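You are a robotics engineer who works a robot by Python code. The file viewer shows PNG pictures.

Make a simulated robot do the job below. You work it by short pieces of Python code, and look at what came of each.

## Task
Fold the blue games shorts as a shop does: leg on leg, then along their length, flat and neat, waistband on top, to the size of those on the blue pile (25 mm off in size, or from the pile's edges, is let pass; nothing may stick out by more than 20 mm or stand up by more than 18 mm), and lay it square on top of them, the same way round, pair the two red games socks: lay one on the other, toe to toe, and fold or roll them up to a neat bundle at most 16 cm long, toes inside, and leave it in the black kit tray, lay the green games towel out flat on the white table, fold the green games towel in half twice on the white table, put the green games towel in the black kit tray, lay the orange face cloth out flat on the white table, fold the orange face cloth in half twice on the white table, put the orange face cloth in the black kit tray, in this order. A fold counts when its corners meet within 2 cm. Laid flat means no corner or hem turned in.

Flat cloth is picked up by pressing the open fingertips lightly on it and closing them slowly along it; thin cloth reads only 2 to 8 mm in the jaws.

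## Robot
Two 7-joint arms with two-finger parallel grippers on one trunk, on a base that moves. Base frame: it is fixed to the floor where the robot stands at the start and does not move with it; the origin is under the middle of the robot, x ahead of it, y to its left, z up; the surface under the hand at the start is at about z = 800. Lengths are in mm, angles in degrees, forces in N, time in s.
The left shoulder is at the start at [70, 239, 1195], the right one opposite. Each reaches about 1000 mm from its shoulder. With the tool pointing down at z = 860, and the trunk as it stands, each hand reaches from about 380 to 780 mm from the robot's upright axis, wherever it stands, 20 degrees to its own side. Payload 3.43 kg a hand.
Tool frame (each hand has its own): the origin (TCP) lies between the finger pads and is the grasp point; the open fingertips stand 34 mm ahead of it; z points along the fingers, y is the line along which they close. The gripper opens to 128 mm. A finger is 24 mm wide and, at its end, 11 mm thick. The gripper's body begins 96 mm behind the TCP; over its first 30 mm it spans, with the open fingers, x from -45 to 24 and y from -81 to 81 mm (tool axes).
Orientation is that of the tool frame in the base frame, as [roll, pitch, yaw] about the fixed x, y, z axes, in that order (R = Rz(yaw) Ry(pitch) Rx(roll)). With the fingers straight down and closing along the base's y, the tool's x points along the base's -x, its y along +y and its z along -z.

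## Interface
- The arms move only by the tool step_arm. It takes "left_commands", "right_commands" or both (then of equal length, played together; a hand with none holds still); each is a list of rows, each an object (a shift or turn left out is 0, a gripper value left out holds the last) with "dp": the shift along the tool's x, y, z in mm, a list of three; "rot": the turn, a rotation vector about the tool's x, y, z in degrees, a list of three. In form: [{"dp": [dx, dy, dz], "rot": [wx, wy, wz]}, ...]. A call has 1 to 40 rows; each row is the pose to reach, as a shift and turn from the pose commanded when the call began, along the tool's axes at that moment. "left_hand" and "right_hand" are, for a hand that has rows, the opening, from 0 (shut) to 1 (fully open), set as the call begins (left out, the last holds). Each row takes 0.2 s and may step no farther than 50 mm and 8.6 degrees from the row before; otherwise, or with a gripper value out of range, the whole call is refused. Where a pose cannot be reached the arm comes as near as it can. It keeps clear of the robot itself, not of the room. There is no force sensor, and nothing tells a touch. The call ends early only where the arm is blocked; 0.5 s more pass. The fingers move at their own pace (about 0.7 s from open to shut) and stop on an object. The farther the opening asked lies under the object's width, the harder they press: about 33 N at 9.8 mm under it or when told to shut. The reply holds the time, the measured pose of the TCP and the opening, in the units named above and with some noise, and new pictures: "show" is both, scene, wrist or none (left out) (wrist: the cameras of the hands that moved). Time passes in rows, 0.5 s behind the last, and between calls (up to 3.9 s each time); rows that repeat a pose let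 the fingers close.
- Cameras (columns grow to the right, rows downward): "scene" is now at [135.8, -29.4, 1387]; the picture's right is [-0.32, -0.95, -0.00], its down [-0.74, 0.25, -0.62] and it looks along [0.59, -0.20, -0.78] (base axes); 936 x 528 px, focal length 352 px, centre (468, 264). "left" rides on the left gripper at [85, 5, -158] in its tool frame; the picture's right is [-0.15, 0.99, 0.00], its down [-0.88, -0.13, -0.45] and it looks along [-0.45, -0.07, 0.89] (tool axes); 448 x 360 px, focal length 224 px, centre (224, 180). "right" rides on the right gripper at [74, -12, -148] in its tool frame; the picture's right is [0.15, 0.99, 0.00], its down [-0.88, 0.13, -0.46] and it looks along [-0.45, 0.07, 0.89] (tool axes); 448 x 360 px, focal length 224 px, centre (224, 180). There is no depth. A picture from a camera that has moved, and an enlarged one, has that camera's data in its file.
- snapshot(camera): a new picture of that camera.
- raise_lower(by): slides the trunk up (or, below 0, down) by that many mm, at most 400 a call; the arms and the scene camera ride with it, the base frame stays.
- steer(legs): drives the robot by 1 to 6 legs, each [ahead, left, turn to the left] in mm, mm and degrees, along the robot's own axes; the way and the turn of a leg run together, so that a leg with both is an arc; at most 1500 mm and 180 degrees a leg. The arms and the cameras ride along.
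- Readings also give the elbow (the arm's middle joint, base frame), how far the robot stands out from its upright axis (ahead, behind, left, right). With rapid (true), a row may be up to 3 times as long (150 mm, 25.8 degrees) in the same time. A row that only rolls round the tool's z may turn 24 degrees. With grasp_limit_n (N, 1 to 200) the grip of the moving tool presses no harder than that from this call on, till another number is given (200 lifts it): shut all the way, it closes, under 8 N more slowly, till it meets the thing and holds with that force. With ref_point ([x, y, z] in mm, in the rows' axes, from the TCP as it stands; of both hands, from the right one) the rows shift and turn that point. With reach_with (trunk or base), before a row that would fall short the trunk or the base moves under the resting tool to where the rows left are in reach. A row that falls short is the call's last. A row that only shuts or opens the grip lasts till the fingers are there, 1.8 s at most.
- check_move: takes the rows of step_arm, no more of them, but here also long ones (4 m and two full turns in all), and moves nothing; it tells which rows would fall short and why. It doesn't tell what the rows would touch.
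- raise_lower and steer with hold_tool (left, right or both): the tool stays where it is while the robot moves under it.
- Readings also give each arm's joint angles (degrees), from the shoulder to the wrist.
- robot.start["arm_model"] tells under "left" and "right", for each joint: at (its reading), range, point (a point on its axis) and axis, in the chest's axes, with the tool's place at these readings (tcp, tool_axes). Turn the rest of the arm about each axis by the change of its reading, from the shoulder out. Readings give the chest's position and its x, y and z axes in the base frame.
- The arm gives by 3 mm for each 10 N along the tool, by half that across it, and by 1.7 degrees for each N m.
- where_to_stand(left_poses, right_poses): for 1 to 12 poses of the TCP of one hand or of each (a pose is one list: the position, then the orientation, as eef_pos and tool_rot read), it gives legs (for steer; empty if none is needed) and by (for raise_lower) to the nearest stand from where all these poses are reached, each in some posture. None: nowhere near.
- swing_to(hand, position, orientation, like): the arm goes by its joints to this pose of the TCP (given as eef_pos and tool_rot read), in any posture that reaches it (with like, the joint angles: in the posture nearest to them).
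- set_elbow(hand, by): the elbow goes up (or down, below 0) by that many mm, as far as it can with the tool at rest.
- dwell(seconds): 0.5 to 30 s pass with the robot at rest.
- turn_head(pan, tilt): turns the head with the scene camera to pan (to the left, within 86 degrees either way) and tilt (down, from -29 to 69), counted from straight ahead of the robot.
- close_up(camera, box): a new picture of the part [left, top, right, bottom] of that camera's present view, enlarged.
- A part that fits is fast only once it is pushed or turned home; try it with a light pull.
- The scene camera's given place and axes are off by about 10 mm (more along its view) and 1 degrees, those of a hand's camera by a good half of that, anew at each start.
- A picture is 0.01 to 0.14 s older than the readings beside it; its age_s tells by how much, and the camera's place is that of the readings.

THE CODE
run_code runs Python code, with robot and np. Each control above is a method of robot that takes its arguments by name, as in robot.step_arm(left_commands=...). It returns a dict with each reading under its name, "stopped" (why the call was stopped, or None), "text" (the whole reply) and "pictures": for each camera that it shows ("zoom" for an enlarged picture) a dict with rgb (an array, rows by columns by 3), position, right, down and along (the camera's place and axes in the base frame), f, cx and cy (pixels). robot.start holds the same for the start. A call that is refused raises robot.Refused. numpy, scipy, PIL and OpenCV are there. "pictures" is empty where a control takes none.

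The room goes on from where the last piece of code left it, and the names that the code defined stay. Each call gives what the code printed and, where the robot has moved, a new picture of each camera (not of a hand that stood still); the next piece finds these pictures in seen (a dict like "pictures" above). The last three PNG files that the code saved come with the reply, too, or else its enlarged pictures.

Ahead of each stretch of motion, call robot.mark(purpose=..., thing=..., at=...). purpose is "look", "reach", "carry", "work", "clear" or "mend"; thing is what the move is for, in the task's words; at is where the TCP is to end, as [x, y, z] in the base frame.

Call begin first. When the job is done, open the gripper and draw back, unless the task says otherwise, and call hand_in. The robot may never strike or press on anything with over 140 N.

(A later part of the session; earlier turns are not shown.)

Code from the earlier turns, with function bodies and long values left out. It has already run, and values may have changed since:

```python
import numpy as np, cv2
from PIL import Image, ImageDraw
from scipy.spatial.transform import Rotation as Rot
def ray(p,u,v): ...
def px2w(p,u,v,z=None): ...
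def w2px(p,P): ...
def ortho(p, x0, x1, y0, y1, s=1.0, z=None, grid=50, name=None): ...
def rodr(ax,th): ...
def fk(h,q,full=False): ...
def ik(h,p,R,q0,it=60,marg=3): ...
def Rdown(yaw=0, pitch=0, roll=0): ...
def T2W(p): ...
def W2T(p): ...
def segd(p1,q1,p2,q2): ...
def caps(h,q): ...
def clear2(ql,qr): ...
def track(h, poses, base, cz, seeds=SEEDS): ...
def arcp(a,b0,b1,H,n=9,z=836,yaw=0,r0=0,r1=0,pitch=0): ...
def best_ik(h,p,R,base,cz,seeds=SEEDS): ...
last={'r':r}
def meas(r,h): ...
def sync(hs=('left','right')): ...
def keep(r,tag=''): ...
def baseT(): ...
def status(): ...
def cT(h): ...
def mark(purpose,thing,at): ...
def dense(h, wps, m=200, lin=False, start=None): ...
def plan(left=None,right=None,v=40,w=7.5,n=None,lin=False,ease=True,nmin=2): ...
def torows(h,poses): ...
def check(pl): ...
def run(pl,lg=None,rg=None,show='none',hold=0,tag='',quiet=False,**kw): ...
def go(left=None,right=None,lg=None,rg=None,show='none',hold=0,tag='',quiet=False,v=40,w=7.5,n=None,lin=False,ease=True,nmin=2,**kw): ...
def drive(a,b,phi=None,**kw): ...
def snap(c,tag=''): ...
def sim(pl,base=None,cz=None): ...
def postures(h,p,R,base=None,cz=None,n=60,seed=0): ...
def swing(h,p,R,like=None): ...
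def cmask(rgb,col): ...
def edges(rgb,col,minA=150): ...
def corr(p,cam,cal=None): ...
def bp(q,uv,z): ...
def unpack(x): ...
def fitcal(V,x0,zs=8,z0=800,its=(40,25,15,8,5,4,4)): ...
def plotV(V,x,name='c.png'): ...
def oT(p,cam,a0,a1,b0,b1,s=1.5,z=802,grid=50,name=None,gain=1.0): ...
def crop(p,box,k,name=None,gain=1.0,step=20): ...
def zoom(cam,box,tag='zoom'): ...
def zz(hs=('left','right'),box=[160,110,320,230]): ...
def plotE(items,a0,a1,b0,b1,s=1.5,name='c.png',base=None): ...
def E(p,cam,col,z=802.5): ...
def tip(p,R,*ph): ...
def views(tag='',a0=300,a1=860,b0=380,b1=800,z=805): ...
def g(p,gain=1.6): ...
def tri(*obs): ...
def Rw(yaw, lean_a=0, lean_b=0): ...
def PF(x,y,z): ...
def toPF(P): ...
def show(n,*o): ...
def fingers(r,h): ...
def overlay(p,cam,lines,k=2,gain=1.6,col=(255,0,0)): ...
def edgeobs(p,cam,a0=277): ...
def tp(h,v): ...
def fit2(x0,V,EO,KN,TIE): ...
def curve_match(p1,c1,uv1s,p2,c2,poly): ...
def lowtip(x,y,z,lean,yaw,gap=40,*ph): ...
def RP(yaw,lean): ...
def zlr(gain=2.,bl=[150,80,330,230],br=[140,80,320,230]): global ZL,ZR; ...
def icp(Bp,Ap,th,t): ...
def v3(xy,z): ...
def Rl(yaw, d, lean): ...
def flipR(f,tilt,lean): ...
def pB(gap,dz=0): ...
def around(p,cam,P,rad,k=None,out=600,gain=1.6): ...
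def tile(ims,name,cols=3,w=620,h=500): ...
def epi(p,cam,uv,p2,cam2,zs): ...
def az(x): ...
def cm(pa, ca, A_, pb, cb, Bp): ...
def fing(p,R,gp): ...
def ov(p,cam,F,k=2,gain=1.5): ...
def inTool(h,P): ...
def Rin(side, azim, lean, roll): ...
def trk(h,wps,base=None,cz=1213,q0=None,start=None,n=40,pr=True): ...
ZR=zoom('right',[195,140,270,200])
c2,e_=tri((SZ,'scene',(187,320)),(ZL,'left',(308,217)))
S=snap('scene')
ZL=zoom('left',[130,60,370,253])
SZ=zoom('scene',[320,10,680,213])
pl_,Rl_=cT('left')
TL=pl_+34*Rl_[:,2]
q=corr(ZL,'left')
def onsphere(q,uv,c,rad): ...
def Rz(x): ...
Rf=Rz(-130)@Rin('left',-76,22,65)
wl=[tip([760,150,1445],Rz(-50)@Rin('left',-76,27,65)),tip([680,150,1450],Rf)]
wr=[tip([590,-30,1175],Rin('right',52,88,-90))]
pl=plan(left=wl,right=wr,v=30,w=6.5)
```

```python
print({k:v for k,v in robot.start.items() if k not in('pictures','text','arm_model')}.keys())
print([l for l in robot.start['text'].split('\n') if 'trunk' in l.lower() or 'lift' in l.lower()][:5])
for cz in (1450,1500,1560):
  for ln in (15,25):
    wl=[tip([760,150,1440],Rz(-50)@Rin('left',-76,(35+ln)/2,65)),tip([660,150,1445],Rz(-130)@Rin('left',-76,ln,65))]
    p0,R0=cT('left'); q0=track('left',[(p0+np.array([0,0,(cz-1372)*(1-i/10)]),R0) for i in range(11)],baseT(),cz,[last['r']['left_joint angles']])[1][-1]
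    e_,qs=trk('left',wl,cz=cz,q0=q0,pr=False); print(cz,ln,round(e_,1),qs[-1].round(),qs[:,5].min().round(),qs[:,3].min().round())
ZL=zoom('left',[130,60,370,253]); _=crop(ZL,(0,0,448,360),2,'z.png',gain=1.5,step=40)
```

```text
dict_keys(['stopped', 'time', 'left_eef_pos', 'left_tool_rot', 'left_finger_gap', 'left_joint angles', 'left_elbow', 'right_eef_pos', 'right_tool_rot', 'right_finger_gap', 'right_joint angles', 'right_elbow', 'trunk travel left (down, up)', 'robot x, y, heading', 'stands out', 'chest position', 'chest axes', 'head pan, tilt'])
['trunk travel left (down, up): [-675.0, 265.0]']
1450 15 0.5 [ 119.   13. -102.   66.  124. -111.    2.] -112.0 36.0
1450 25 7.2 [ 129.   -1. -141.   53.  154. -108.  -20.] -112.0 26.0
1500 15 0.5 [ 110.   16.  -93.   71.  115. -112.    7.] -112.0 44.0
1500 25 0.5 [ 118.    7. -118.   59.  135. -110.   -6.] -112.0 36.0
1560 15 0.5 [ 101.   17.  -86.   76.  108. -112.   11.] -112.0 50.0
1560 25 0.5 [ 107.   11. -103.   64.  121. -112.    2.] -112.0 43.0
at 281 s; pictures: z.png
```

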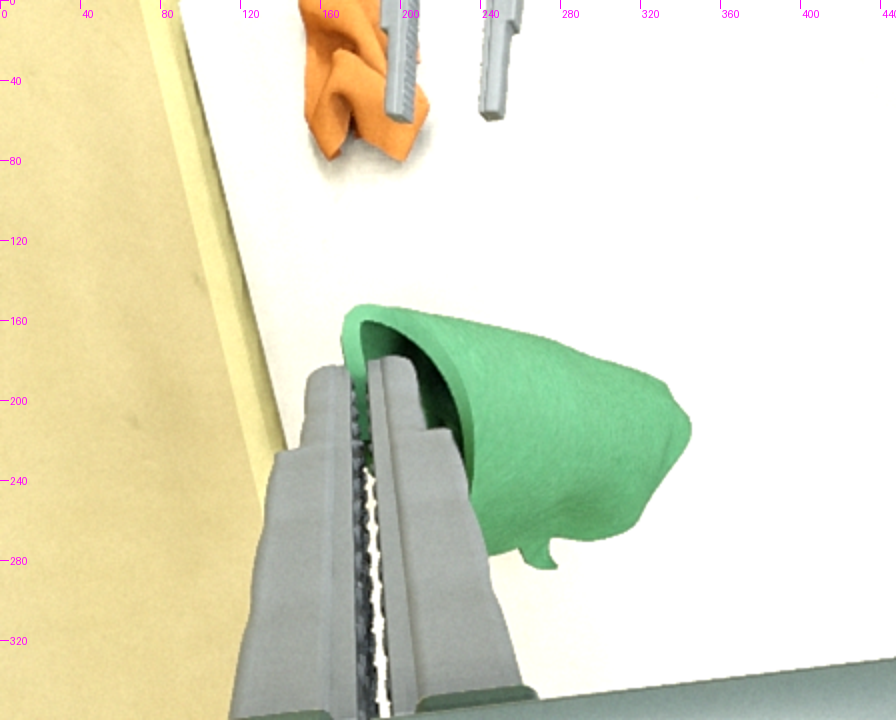

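```python
r=keep(robot.raise_lower(by=130)); sync(); status()
wl=[tip([765,140,1490],Rz(-50)@Rin('left',-76,27,65)),tip([680,150,1445],Rz(-130)@Rin('left',-76,18,65))]
wr=[tip([590,-50,1185],Rin('right',52,88,-90))]
pl=plan(left=wl,right=wr,v=30,w=6.5); print(len(pl['left'])); sim(pl); c_=check(pl)
if 'every row' in c_['text']:
    r=run(pl)
    zlr(1.5,[100,60,380,285],[60,30,380,287])
    SZ=zoom('scene',[250,0,690,248]); _=crop(SZ,(0,0,936,528),1,'s.png',gain=1.5,step=50)
```

```text
left T [ 816.7  133.1 1528.9] err [0. 0. 0.] rot err 0.0 gap 2.7 q [108.  22. -80.  56. 116. -85. 119.] elbow [ 507.5  423.1 1591. ]
right T [ 788.5 -102.3 1273.1] err [0. 0. 0.] rot err 0.0 gap 39.7 q [ 53.  43. -49.  86. 122. -43. -60.] elbow [ 394.2 -462.4 1278. ]
t 282.3 base [51.5 50.3  0. ] chest z 1459.8 stopped None
23
left ik err 7.2 q end [ 129.    2. -138.   57.  150. -101.  -18.]
right ik err 0.5 q end [ 32.  61. -68. 126. 110.  13. -58.]
clear [264. 255.]
left hand would fall short: row 11, 12, 13 (row 11: joint 5, 6 at its end (1 is at the shoulder); short by 4.0 mm and 4.0 degrees; another posture of the arm reaches the last pose; with reach_with the robot looks for a place from which the rows are in reach)
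at 283 s; pictures: scene, right, left
```

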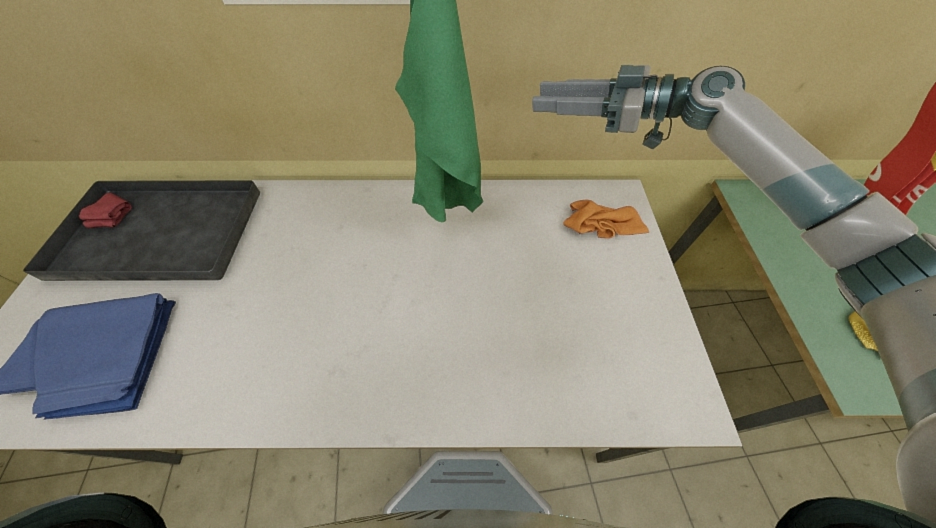

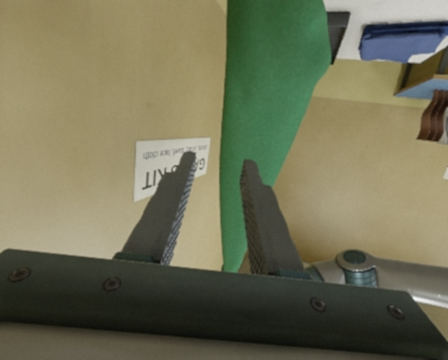

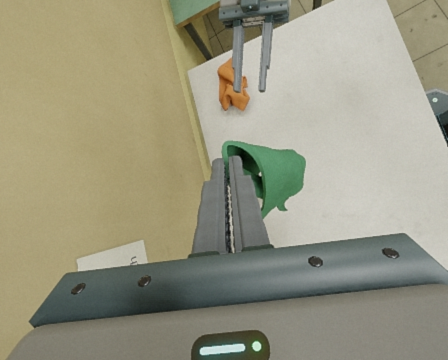

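```python
def Rfw(x): return Rot.from_euler('y',-x,degrees=True).as_matrix()
wl=[tip([770,150,1465],Rfw(6)@Rz(-40)@Rin('left',-76,24,65)),tip([690,170,1442],Rfw(10)@Rz(-130)@Rin('left',-76,14,65))]
wr=[tip([600,-50,1185],Rin('right',55,88,-90))]
pl=plan(left=wl,right=wr,v=30,w=6.5); print(len(pl['left'])); sim(pl); c_=check(pl)
Z=zoom('right',[130,130,220,202]); _=crop(dict(Z,rgb=Z['rgb'][::-1,::-1]),(0,0,448,360),1,'z.png',gain=1.2,step=400)
```

```text
23
left ik err 0.5 q end [ 111.   19.  -86.   74.  106. -112.    7.]
right ik err 0.4 q end [ 20.  56. -50. 123. 111.  -1. -61.]
clear [263.2 270.7]
every row is in reach
at 287 s; pictures: scene, z.png
```

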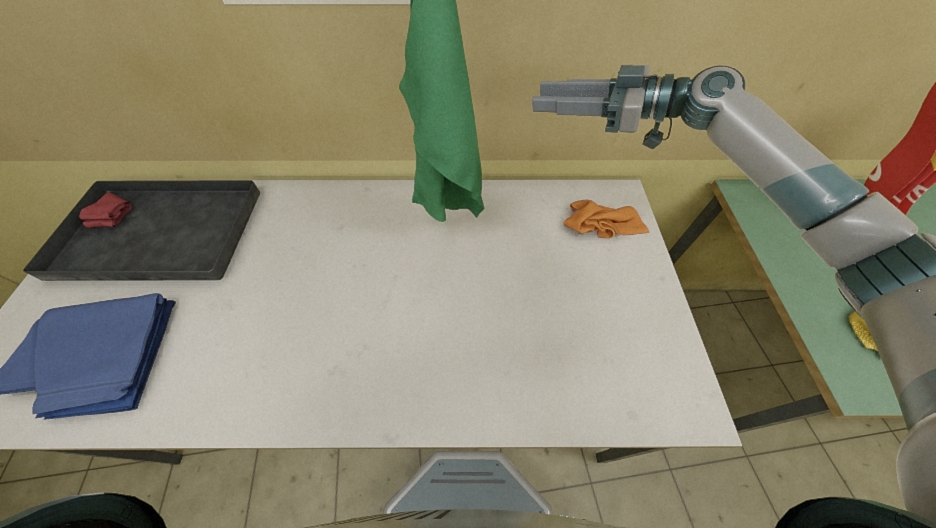

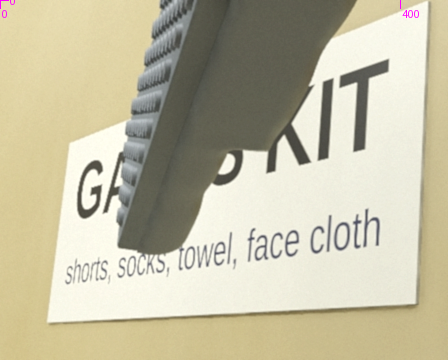

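```python
wl=[tip([770,150,1465],Rfw(6)@Rz(-40)@Rin('left',-76,24,65)),tip([690,170,1445],Rfw(10)@Rz(-135)@Rin('left',-76,14,65))]
wr=[tip([660,-50,1195],Rin('right',72,84,-90))]
pl=plan(left=wl,right=wr,v=30,w=6.5); print(len(pl['left'])); sim(pl); c_=check(pl)
if 'every row' in c_['text']:
    r=run(pl)
```

```text
24
left ik err 0.5 q end [ 112.   18.  -87.   74.  106. -112.    2.]
right ik err 0.3 q end [ 31.  48. -42. 103. 128. -36. -73.]
clear [263.  353.8]
every row is in reach
left T [ 689.4  165.6 1479.3] err [-1.9 -0.1  0.6] rot err 0.4 gap 2.7 q [ 121.   19. -102.   76.  116. -103.    0.] elbow [ 481.4  398.3 1668. ]
right T [ 648.7  -81.3 1198.5] err [-0.8  0.9 -0.1] rot err 0.3 gap 39.7 q [ 30.  49. -42. 105. 127. -34. -72.] elbow [ 291.2 -494.2 1214. ]
t 293.8 base [51.5 50.3  0. ] chest z 1460.4 stopped None
at 294 s; pictures: scene, right, left
```

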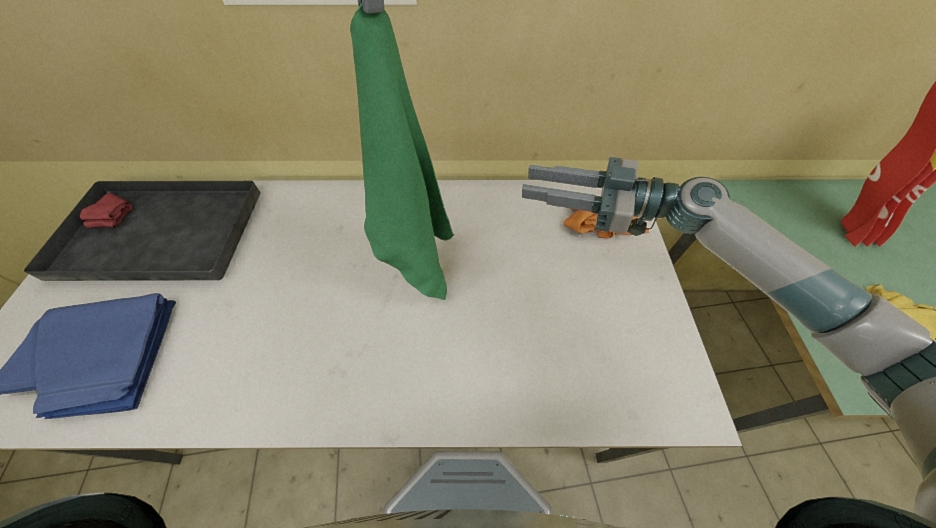

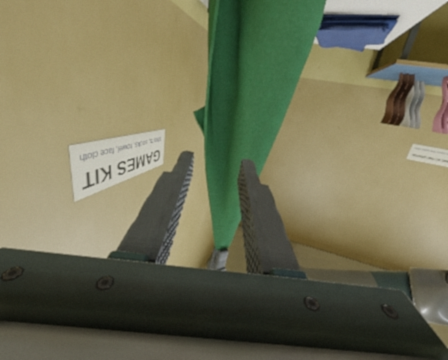

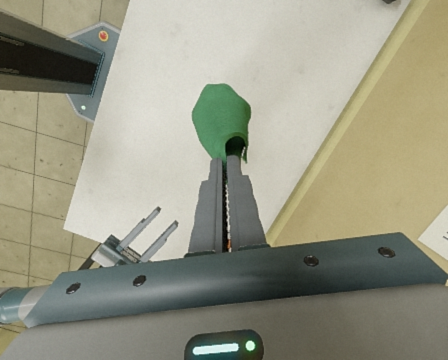

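```python
S=snap('scene'); zlr(1.5,[130,50,330,211],[120,30,360,223])
SZ=zoom('scene',[250,0,690,320]); print(SZ['rgb'].shape); _=crop(SZ,(0,0,SZ['rgb'].shape[1],SZ['rgb'].shape[0]),1,'s.png',gain=1.5,step=50); print(last['r']['time'])
```

```text
(528, 936, 3)
293.8
at 299 s; pictures: z.png, s.png
```

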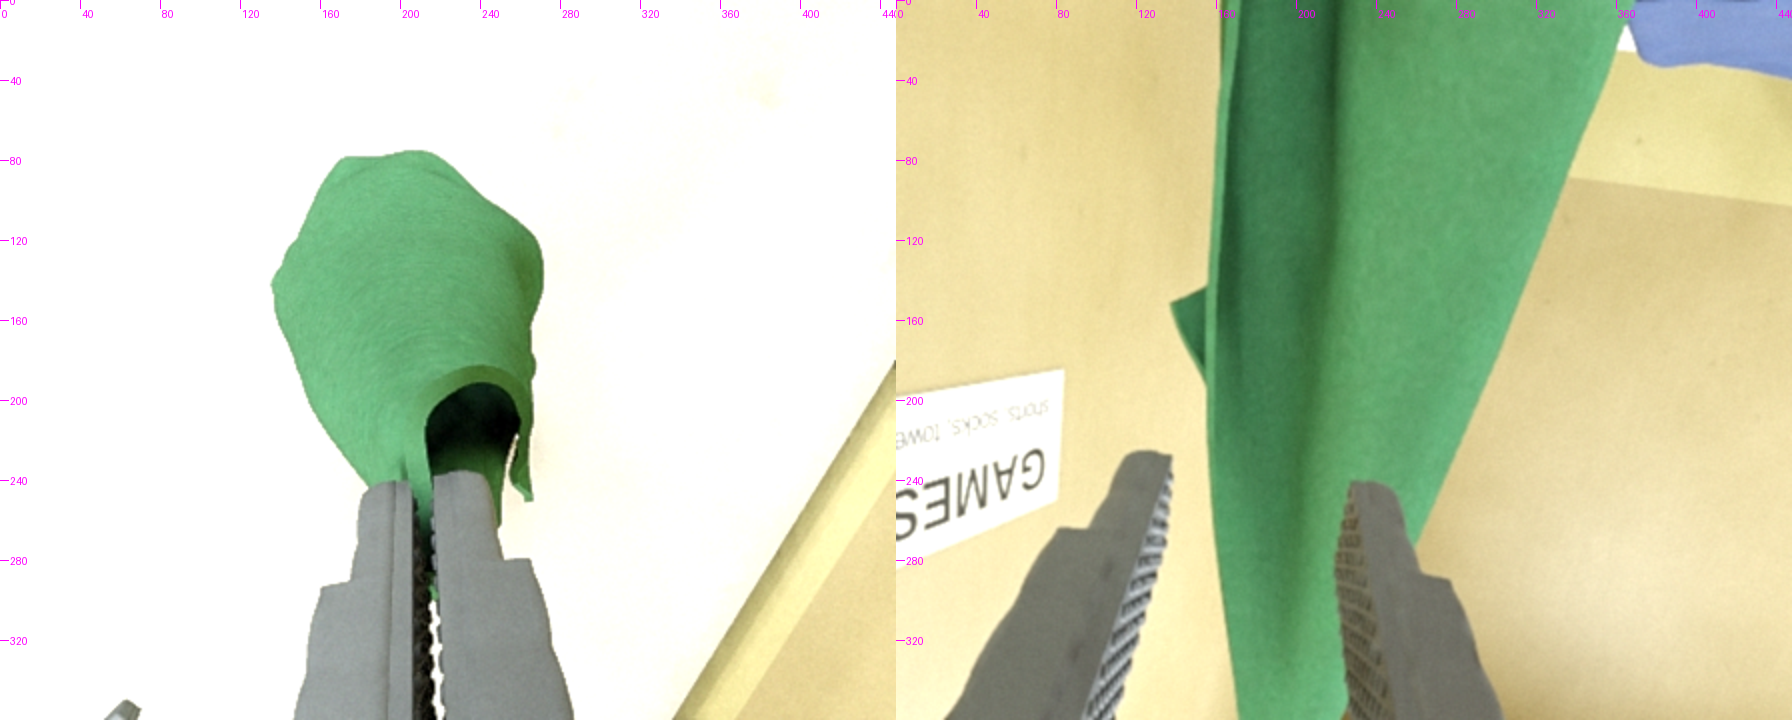

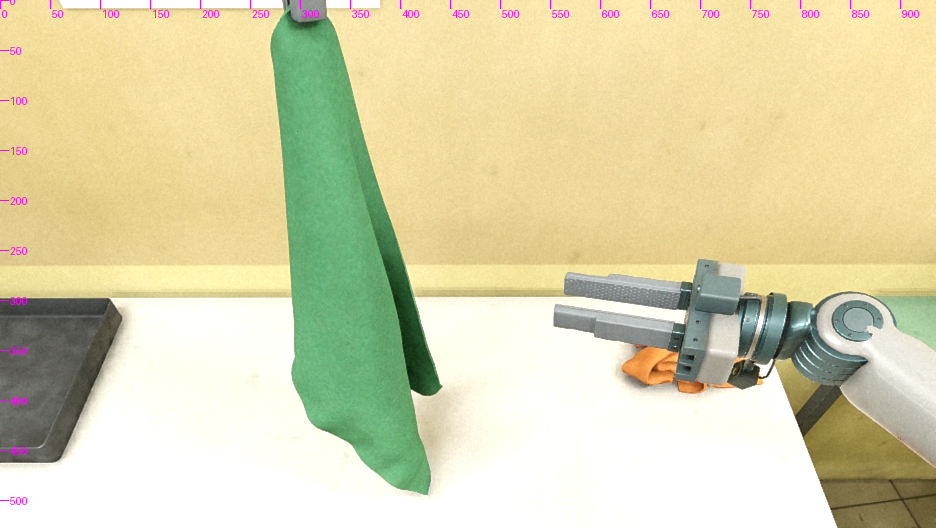

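```python
pl_,Rl_=cT('left'); TL=pl_+34*Rl_[:,2]; print(TL)
c2,e_=tri((ZR,'right',(137,151)),(ZL,'left',(265,250))); print('C2',c2,e_,np.linalg.norm(c2-TL))
Z4=zoom('scene',[400,180,500,236]); Z5=zoom('scene',[395,200,495,256])
ZR=zoom('right',[130,0,330,161]); ZL=zoom('left',[200,150,290,222]); SZ=zoom('scene',[330,0,560,130]); SZ2=zoom('scene',[330,120,560,250])
Image.fromarray(np.hstack([crop(ZL,(0,0,448,360),2,gain=1.6,step=40),crop(ZR,(0,0,448,360),2,gain=1.6,step=40)])).save('z.png')
Image.fromarray(np.hstack([crop(SZ2,(0,0,936,528),1,gain=1.5,step=50),crop(Z5,(0,0,936,528),1,gain=1.5,step=50)])).save('s.png')
```

```text
[ 690.  170. 1445.]
C2 [ 768.9  137.7 1169.5] 1.3899246902466347 288.3721520964455
at 299 s; pictures: z.png, s.png
```

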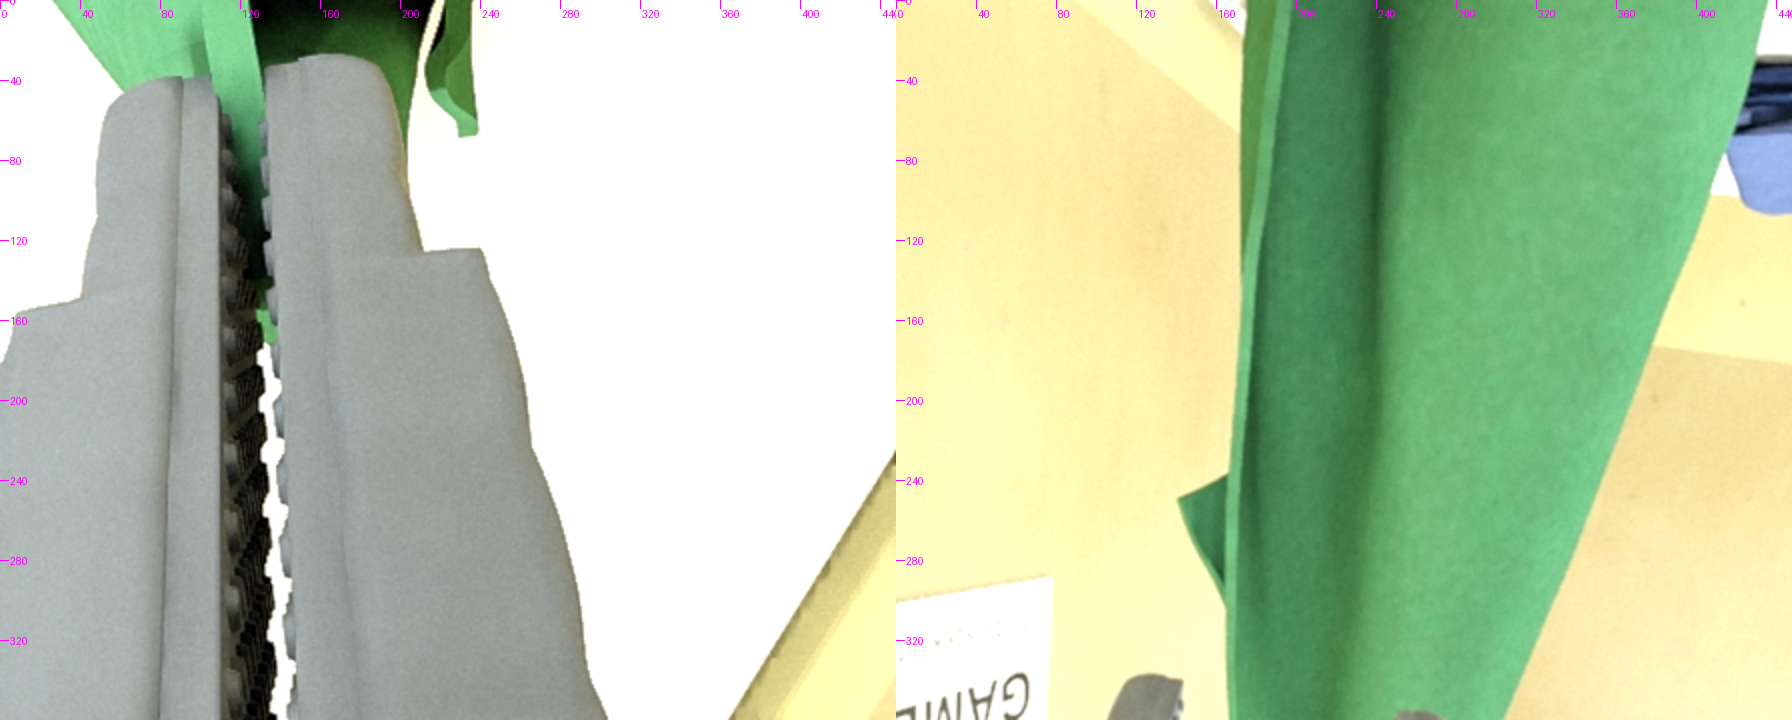

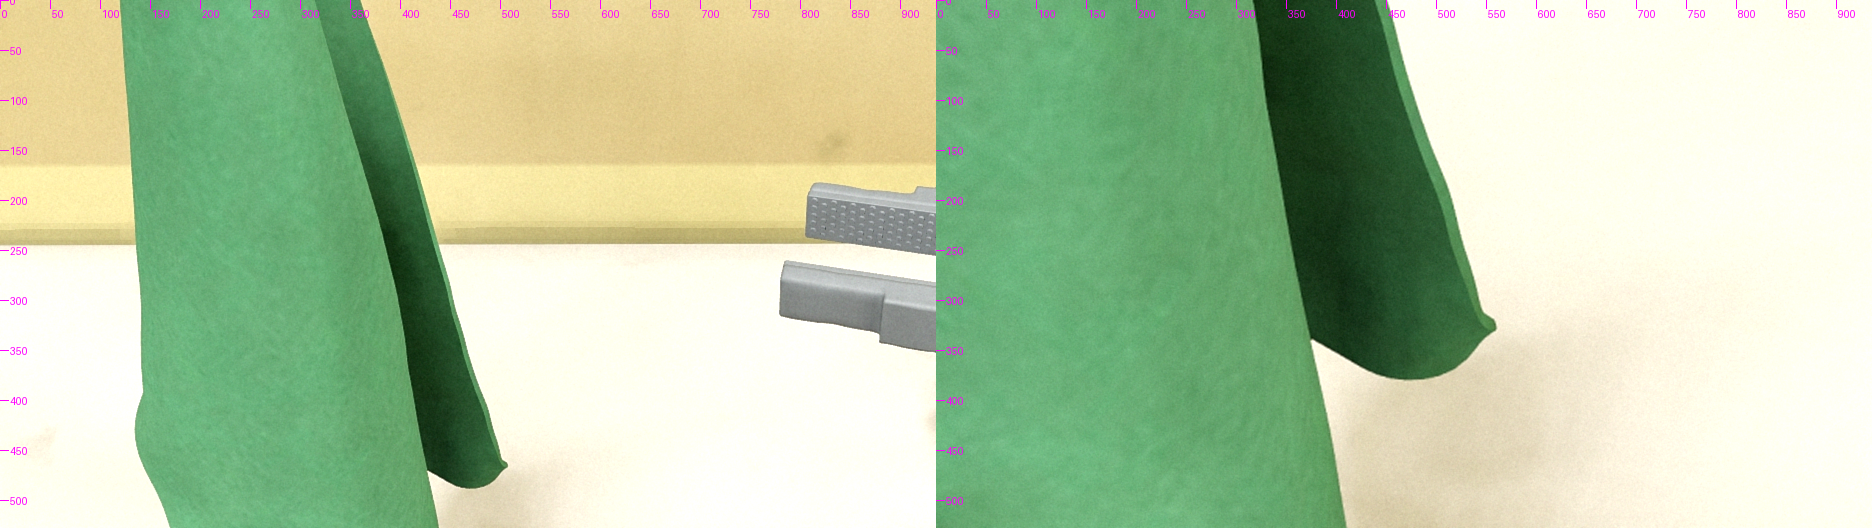

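```python
c4,e_=tri((Z5,'scene',(559,325)),(ZL,'left',(135,169))); print('C4',c4,e_,np.linalg.norm(c4-TL))
print('hem'); cm(ZR,'right',[(195,5),(186,80),(176,160),(171,240),(168,320)],SZ2,'scene',[(300,-150),(358,0),(385,80),(410,160),(432,240),(452,300),(470,360),(488,410),(500,455)])
q=corr(Z5,'scene')
for rad in (480,500,520,540,560): print(rad,onsphere(q,(559,325),TL,rad).round(),w2px(corr(ZL,'left'),onsphere(q,(559,325),TL,rad)).round())
print('bottom corner',[onsphere(corr(S,'scene'),(445,299),TL,rad).round() for rad in (580,600,620)])
```

```text
C4 [764.5  48.1 953.3] 47.28340393257875 511.99727411151554
hem
(195, 5) [([735.0, 101.0, 1026.0], 0.0)]
(186, 80) [([738.0, 108.0, 1063.0], 0.1)]
(176, 160) [([742.0, 117.0, 1108.0], 0.0)]
(171, 240) [([742.0, 124.0, 1159.0], 0.0)]
(168, 320) [([740.0, 133.0, 1219.0], 0.0)]
480 [713.  84. 973.] [80. 20.]
500 [728.  85. 954.] [103.  22.]
520 [743.  86. 935.] [124.  24.]
540 [758.  87. 916.] [144.  26.]
560 [773.  88. 897.] [162.  28.]
bottom corner [array([592., 108., 877.]), array([603., 109., 854.]), array([615., 111., 832.])]
at 299 s; pictures: none, as the robot has not moved
```

```python
RC=Rin('right',78,90,-90)
wr=[tip([700,-20,1040],Rin('right',76,88,-90)),tip([714,25,966],RC)]
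pl=plan(right=wr,v=35,w=6.5); print(len(pl['right'])); sim(pl); c_=check(pl)
if 'every row' in c_['text']:
    mark('reach','green games towel (second corner)',tip([730,108,966],RC)[0])
    r=run(pl)
    ZR=zoom('right',[110,50,340,235]); SZ=zoom('scene',[400,190,520,258])
    _=crop(ZR,(0,0,448,360),2,'z.png',gain=1.6,step=40); _=crop(SZ,(0,0,936,528),1,'s.png',gain=1.6,step=50)
```

```text
10
right ik err 0.2 q end [  32.   16.  -38.   44.  135.  -67. -115.]
clear [306.8 263.6]
every row is in reach
left T [ 689.   166.7 1479.4] err [-2.2  0.9  0.7] rot err 0.4 gap 2.7 q [ 121.   19. -102.   76.  116. -103.    0.] elbow [ 480.4  397.8 1668. ]
right T [706.2  -7.2 966.4] err [-0.7  1.1  0.4] rot err 0.2 gap 39.7 q [  31.   17.  -37.   48.  134.  -65. -114.] elbow [ 352.9 -296.8 1116. ]
t 301.4 base [51.5 50.3  0. ] chest z 1459.0 stopped None
at 301 s; pictures: scene, right, z.png, s.png
```

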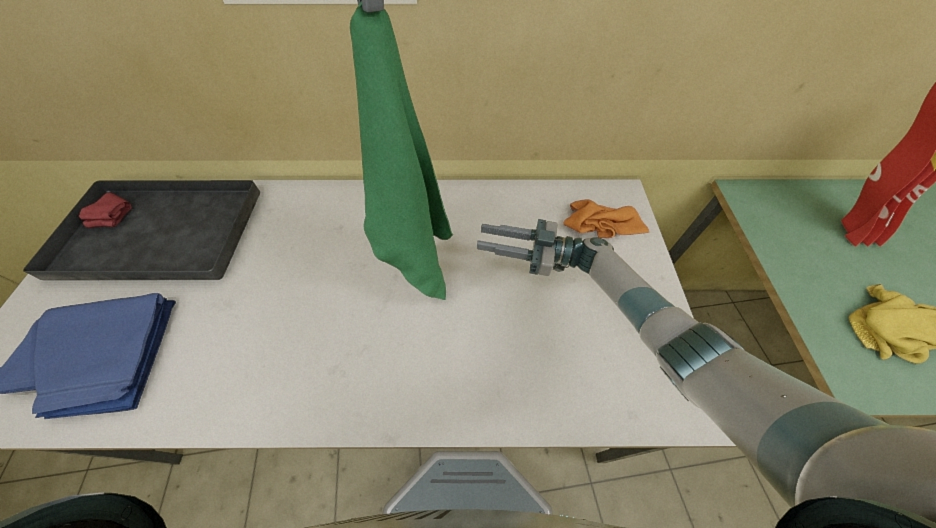

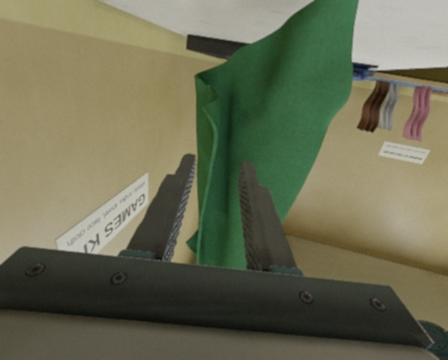

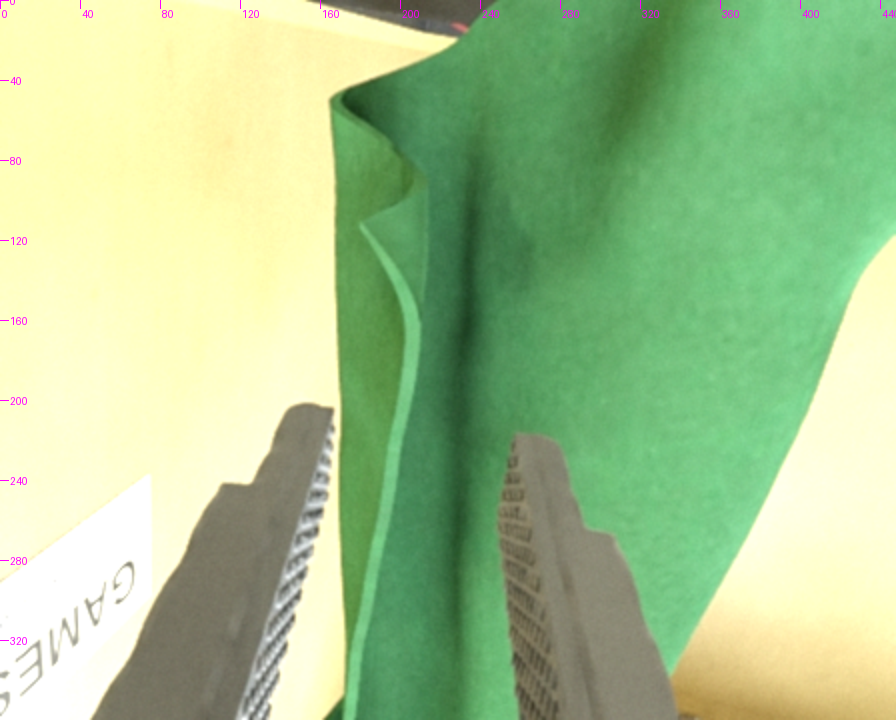

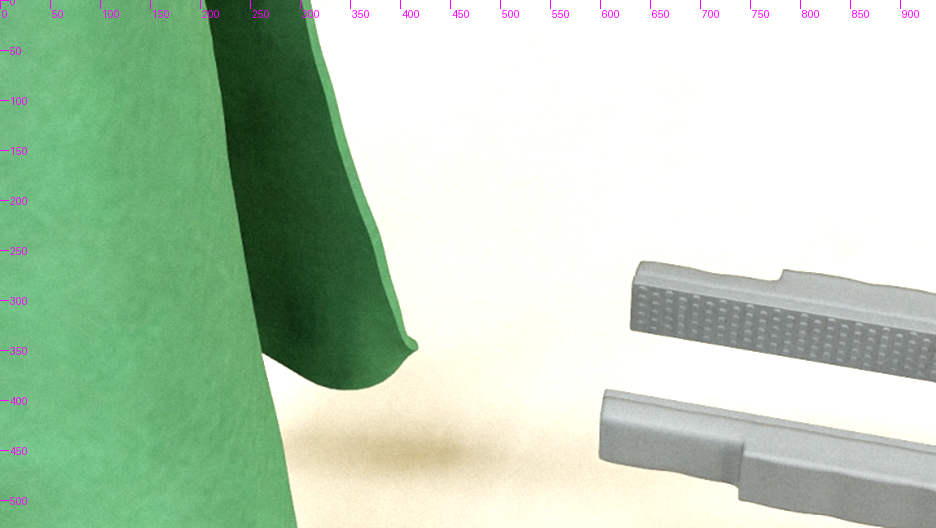

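```python
c4,e_=tri((SZ,'scene',(416,346)),(ZR,'right',(181,112))); print('C4',c4,e_,np.linalg.norm(c4-TL))
print('long hem'); cm(ZR,'right',[(192,128),(201,145),(206,165),(203,195),(197,230),(190,275)],SZ,'scene',[(310,0),(325,70),(345,150),(362,200),(378,240),(390,290),(403,330),(414,344)])
print('short hem'); cm(ZR,'right',[(195,104),(207,96),(209,88),(197,74),(180,60)],SZ,'scene',[(416,348),(400,365),(380,383),(350,389),(320,384),(290,370),(262,353)])
```

```text
C4 [749.8  90.3 926.5] 1.0163951821729371 527.9476655964354
long hem
(192, 128) [([743.0, 91.0, 935.0], 0.0)]
(201, 145) [([737.0, 91.0, 944.0], 0.0)]
(206, 165) [([733.0, 93.0, 955.0], 0.0)]
(203, 195) [([733.0, 97.0, 976.0], 0.0)]
(197, 230) [([734.0, 100.0, 1002.0], 0.0)]
(190, 275) [([737.0, 108.0, 1042.0], 0.0)]
short hem
(195, 104) [([744.0, 96.0, 922.0], 0.0)]
(207, 96) [([740.0, 103.0, 918.0], 0.0)]
(209, 88) [([741.0, 109.0, 914.0], 0.0), ([746.0, 132.0, 917.0], 0.0)]
(197, 74) [([748.0, 104.0, 907.0], 0.0), ([758.0, 143.0, 911.0], 0.0)]
(180, 60) [([757.0, 100.0, 901.0], 0.0)]
at 301 s; pictures: none, as the robot has not moved
```

```python
RC=Rin('right',82,87,-90)
wr=[tip([733,62,938],RC),tip([741,116,935],RC)]
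pl=plan(right=wr,v=25,w=6.5); print(len(pl['right'])); sim(pl); c_=check(pl)
if 'every row' in c_['text']:
    r=run(pl)
    ZR=zoom('right',[160,100,290,204]); SZ=zoom('scene',[410,205,490,250])
    _=crop(ZR,(0,0,448,360),2,'z.png',gain=1.8,step=40); _=crop(SZ,(0,0,936,528),1,'s.png',gain=1.6,step=50)
```

```text
6
right ik err 6.9 q end [  45.   -0.  -40.   10.  132.  -74. -127.]
clear [338.9 243.8]
right hand would fall short: row 4, 5, 6 (row 4: the arm is stretched; short by 9.0 mm and 0.0 degrees; the last pose is in reach with the trunk moved by -100.0 mm; with reach_with the robot looks for a place from which the rows are in reach)
at 301 s; pictures: scene
```

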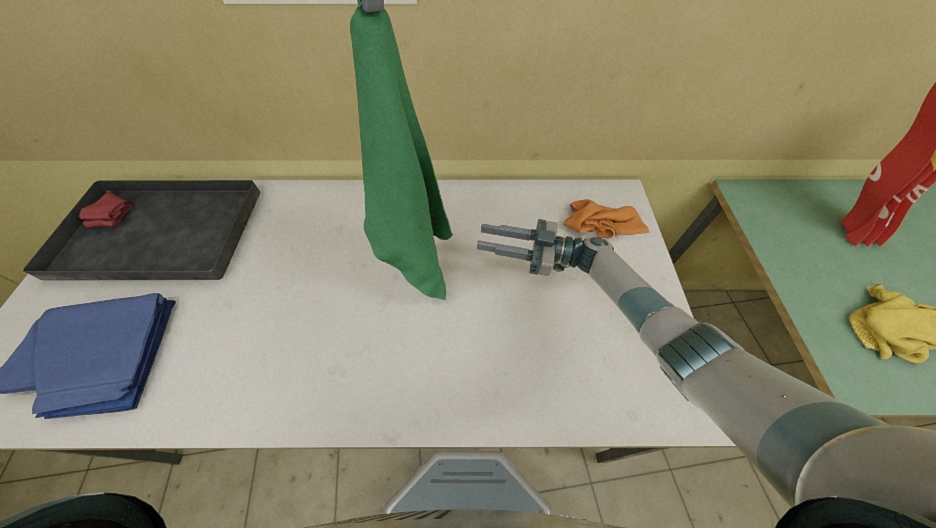

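```python
RC=Rin('right',75,84,-90)
wr=[tip([739,65,938],RC),tip([743,116,934],RC)]
pl=plan(right=wr,v=25,w=6.5); print(len(pl['right'])); sim(pl); c_=check(pl)
if 'every row' in c_['text']:
    r=run(pl)
    ZR=zoom('right',[160,100,290,204]); SZ=zoom('scene',[410,205,490,250])
    _=crop(ZR,(0,0,448,360),2,'z.png',gain=1.8,step=40); _=crop(SZ,(0,0,936,528),1,'s.png',gain=1.6,step=50)
```

```text
6
right ik err 0.1 q end [  36.    7.  -40.   36.  129.  -57. -116.]
clear [338.9 234. ]
every row is in reach
left T [ 689.2  167.4 1479.2] err [-2.   1.7  0.5] rot err 0.4 gap 2.7 q [ 121.   19. -102.   76.  116. -103.    0.] elbow [ 481.3  398.3 1668. ]
right T [734.3  83.5 937.7] err [0.1 0.2 0.1] rot err 0.4 gap 39.7 q [  35.    9.  -42.   41.  130.  -55. -114.] elbow [ 381.3 -230.4 1123. ]
t 303.8 base [51.5 50.3  0. ] chest z 1460.1 stopped None
at 304 s; pictures: scene, right, z.png, s.png
```

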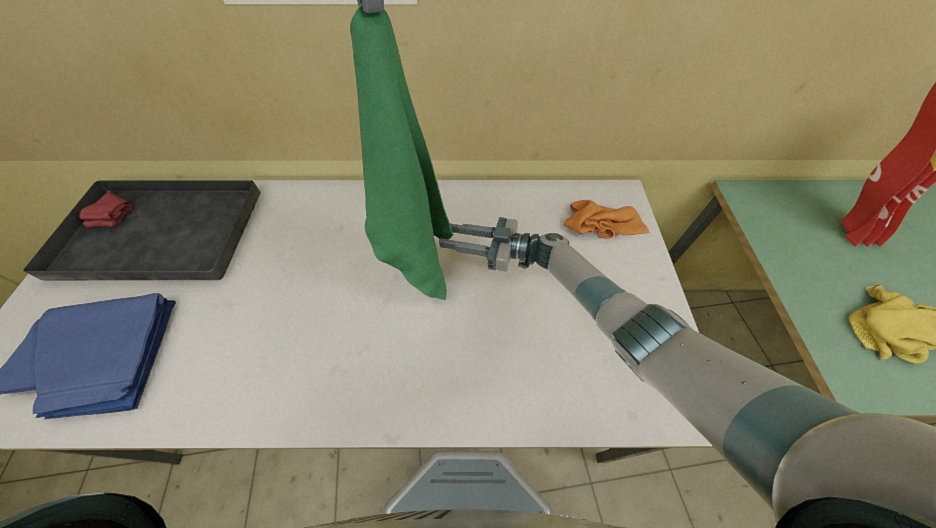

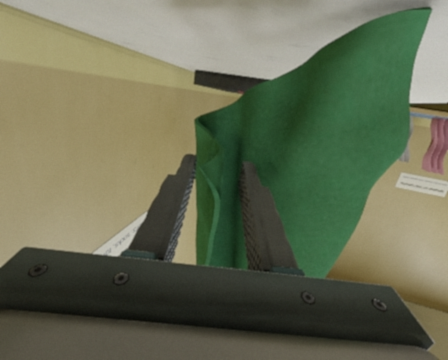

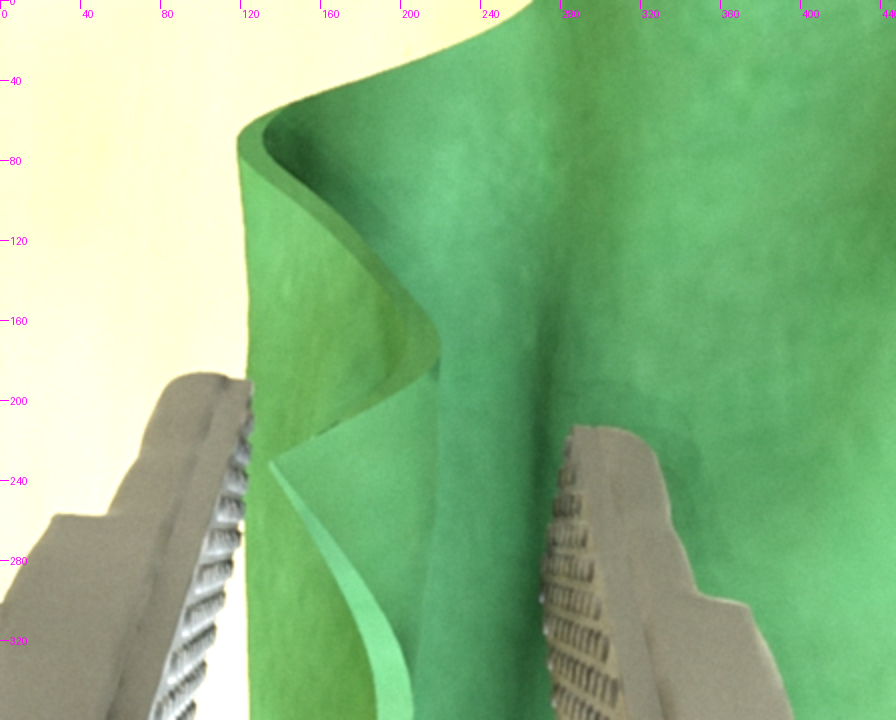

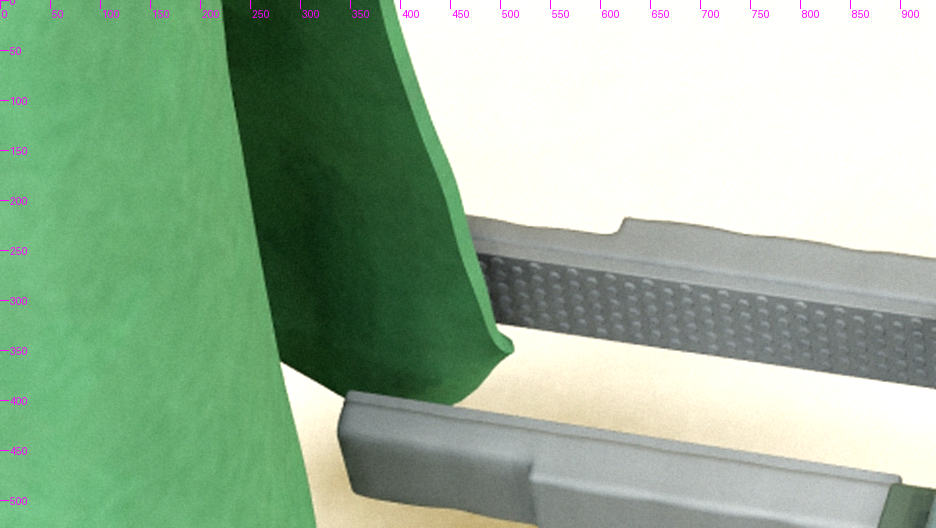

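```python
pR,RR=cT('right')
r=run({'right':[(pR+np.array([-1.5*min(i,2),0,0]),RR) for i in range(1,4)]},rg=0,grasp_limit_n=22)
ZR=zoom('right',[180,120,270,192]); SZ=zoom('scene',[410,205,490,250])
_=crop(ZR,(0,0,448,360),2,'z.png',gain=1.8,step=40); _=crop(SZ,(0,0,936,528),1,'s.png',gain=1.6,step=50)
```

```text
left T [ 689.3  167.5 1479.1] err [-1.9  1.7  0.4] rot err 0.4 gap 2.7 q [ 121.   19. -102.   76.  116. -103.    0.] elbow [ 481.3  398.3 1668. ]
right T [731.7  83.1 937.7] err [ 0.5 -0.2  0.1] rot err 0.3 gap 9.5 q [  34.    9.  -42.   42.  129.  -55. -114.] elbow [ 379.  -232.5 1121. ]
t 305.0 base [51.5 50.3  0. ] chest z 1460.1 stopped None
at 305 s; pictures: scene, right, z.png, s.png
```

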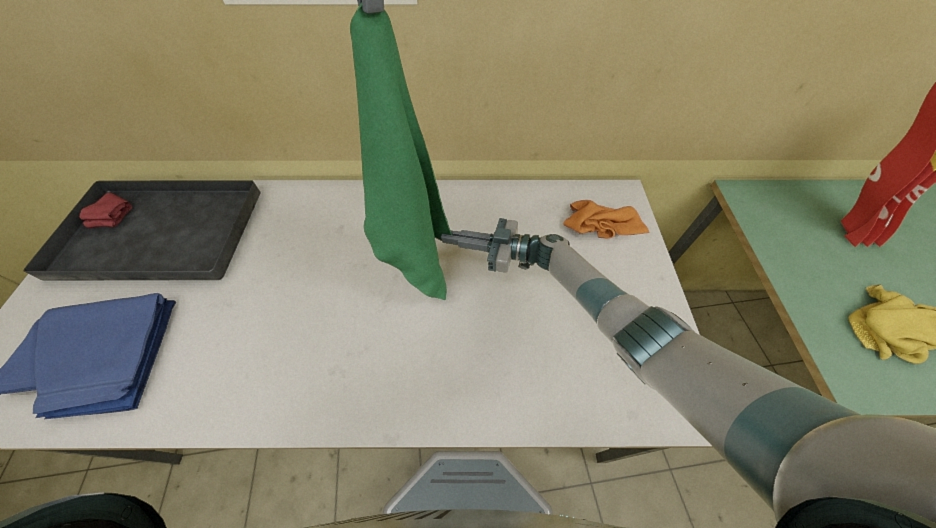

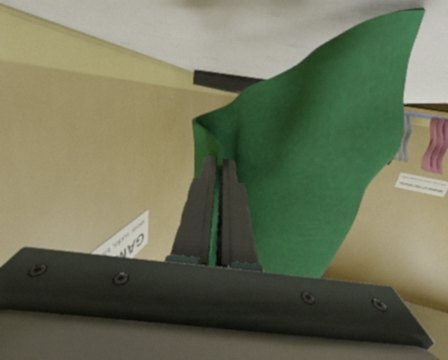

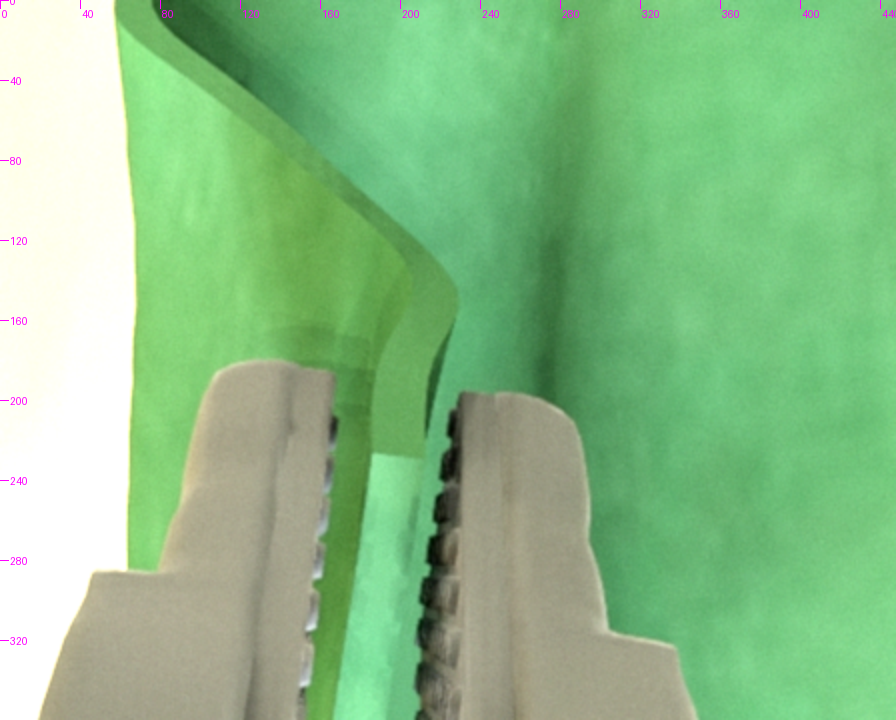

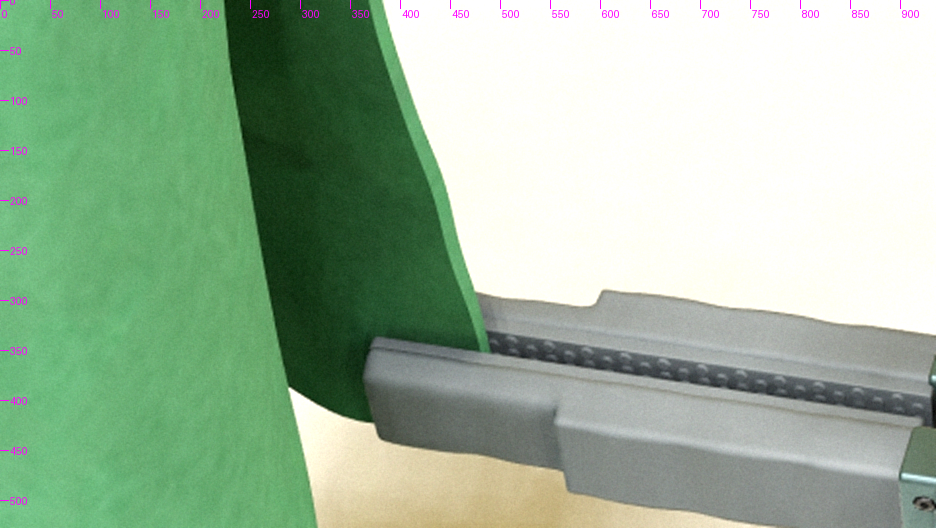

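```python
RhL=Rl(-100,az(-45),28); RhR=Rl(100,az(45),28)
wl=[tip([715,230,1395],Rl(-75,az(0),12),0.45),tip([770,295,1175],RhL,1.0)]
wr=[tip([735,-40,1105],Rl(78,az(70),58),0.45),tip([770,-195,1175],RhR,1.0)]
pl=plan(left=wl,right=wr,v=32,w=6.5); print(len(pl['left'])); sim(pl); c_=check(pl)
def sep(pl): return [round(float(np.linalg.norm(a_[0]+34*a_[1][:,2]-b_[0]-34*b_[1][:,2]))) for a_,b_ in zip(pl['left'],pl['right'])]
print(sep(pl))
if 'every row' in c_['text']:
    mark('work','green games towel (lay it out flat)',pl['left'][-1][0])
    r=run(pl,lg=0,rg=0,grasp_limit_n=25)
```

```text
22
left ik err 0.5 q end [  92.   49. -101.   94.   91.  -53.  -55.]
right ik err 0.5 q end [ 75.  49. -75.  94.  82. -66. -57.]
clear [338.9 239. ]
every row is in reach
[511, 494, 473, 453, 436, 421, 409, 401, 397, 397, 398, 400, 403, 407, 413, 420, 431, 443, 457, 473, 486, 490]
left T [ 756.1  307.1 1205.9] err [-2.6  0.8  0.9] rot err 0.3 gap 2.7 q [  92.   51. -100.   97.   89.  -54.  -53.] elbow [ 417.6  602.  1467. ]
right T [ 757.1 -205.6 1205.9] err [-1.6  0.7  0.9] rot err 0.3 gap 3.0 q [ 75.  50. -75.  96.  81. -67. -55.] elbow [ 411.1 -495.3 1393. ]
t 311.6 base [51.5 50.3  0. ] chest z 1460.1 stopped None
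at 312 s; pictures: scene, right, left
```

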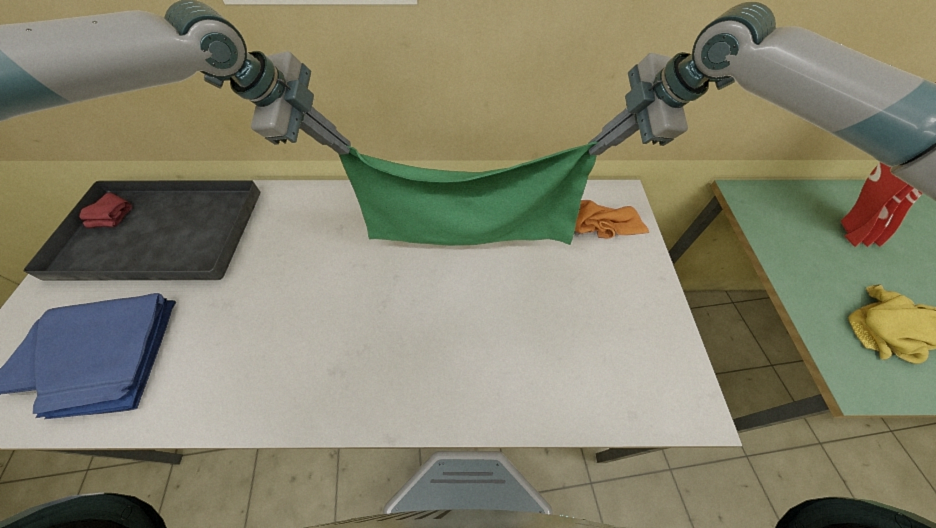

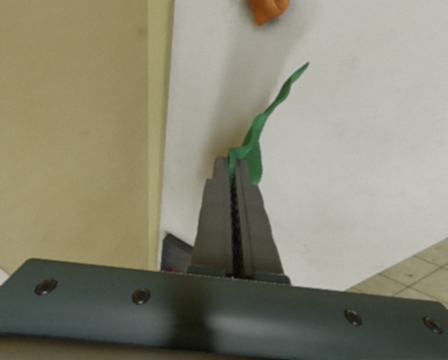

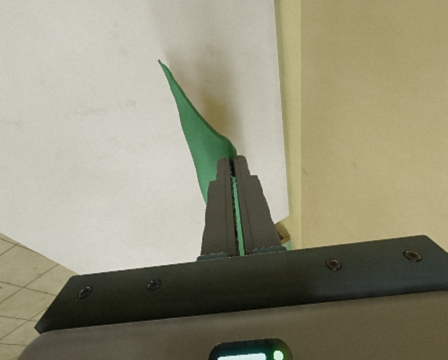

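```python
S=snap('scene'); SZ=zoom('scene',[320,110,620,279]); ZL=zoom('left',[110,30,290,175]); ZR=zoom('right',[180,30,360,175])
_=crop(SZ,(0,0,936,528),2,'s.png',gain=1.6,step=50)
Image.fromarray(np.hstack([crop(ZL,(0,0,448,360),2,gain=1.6,step=40),crop(ZR,(0,0,448,360),2,gain=1.6,step=40)])).save('z.png')
```

```text
at 314 s; pictures: s.png, z.png
```

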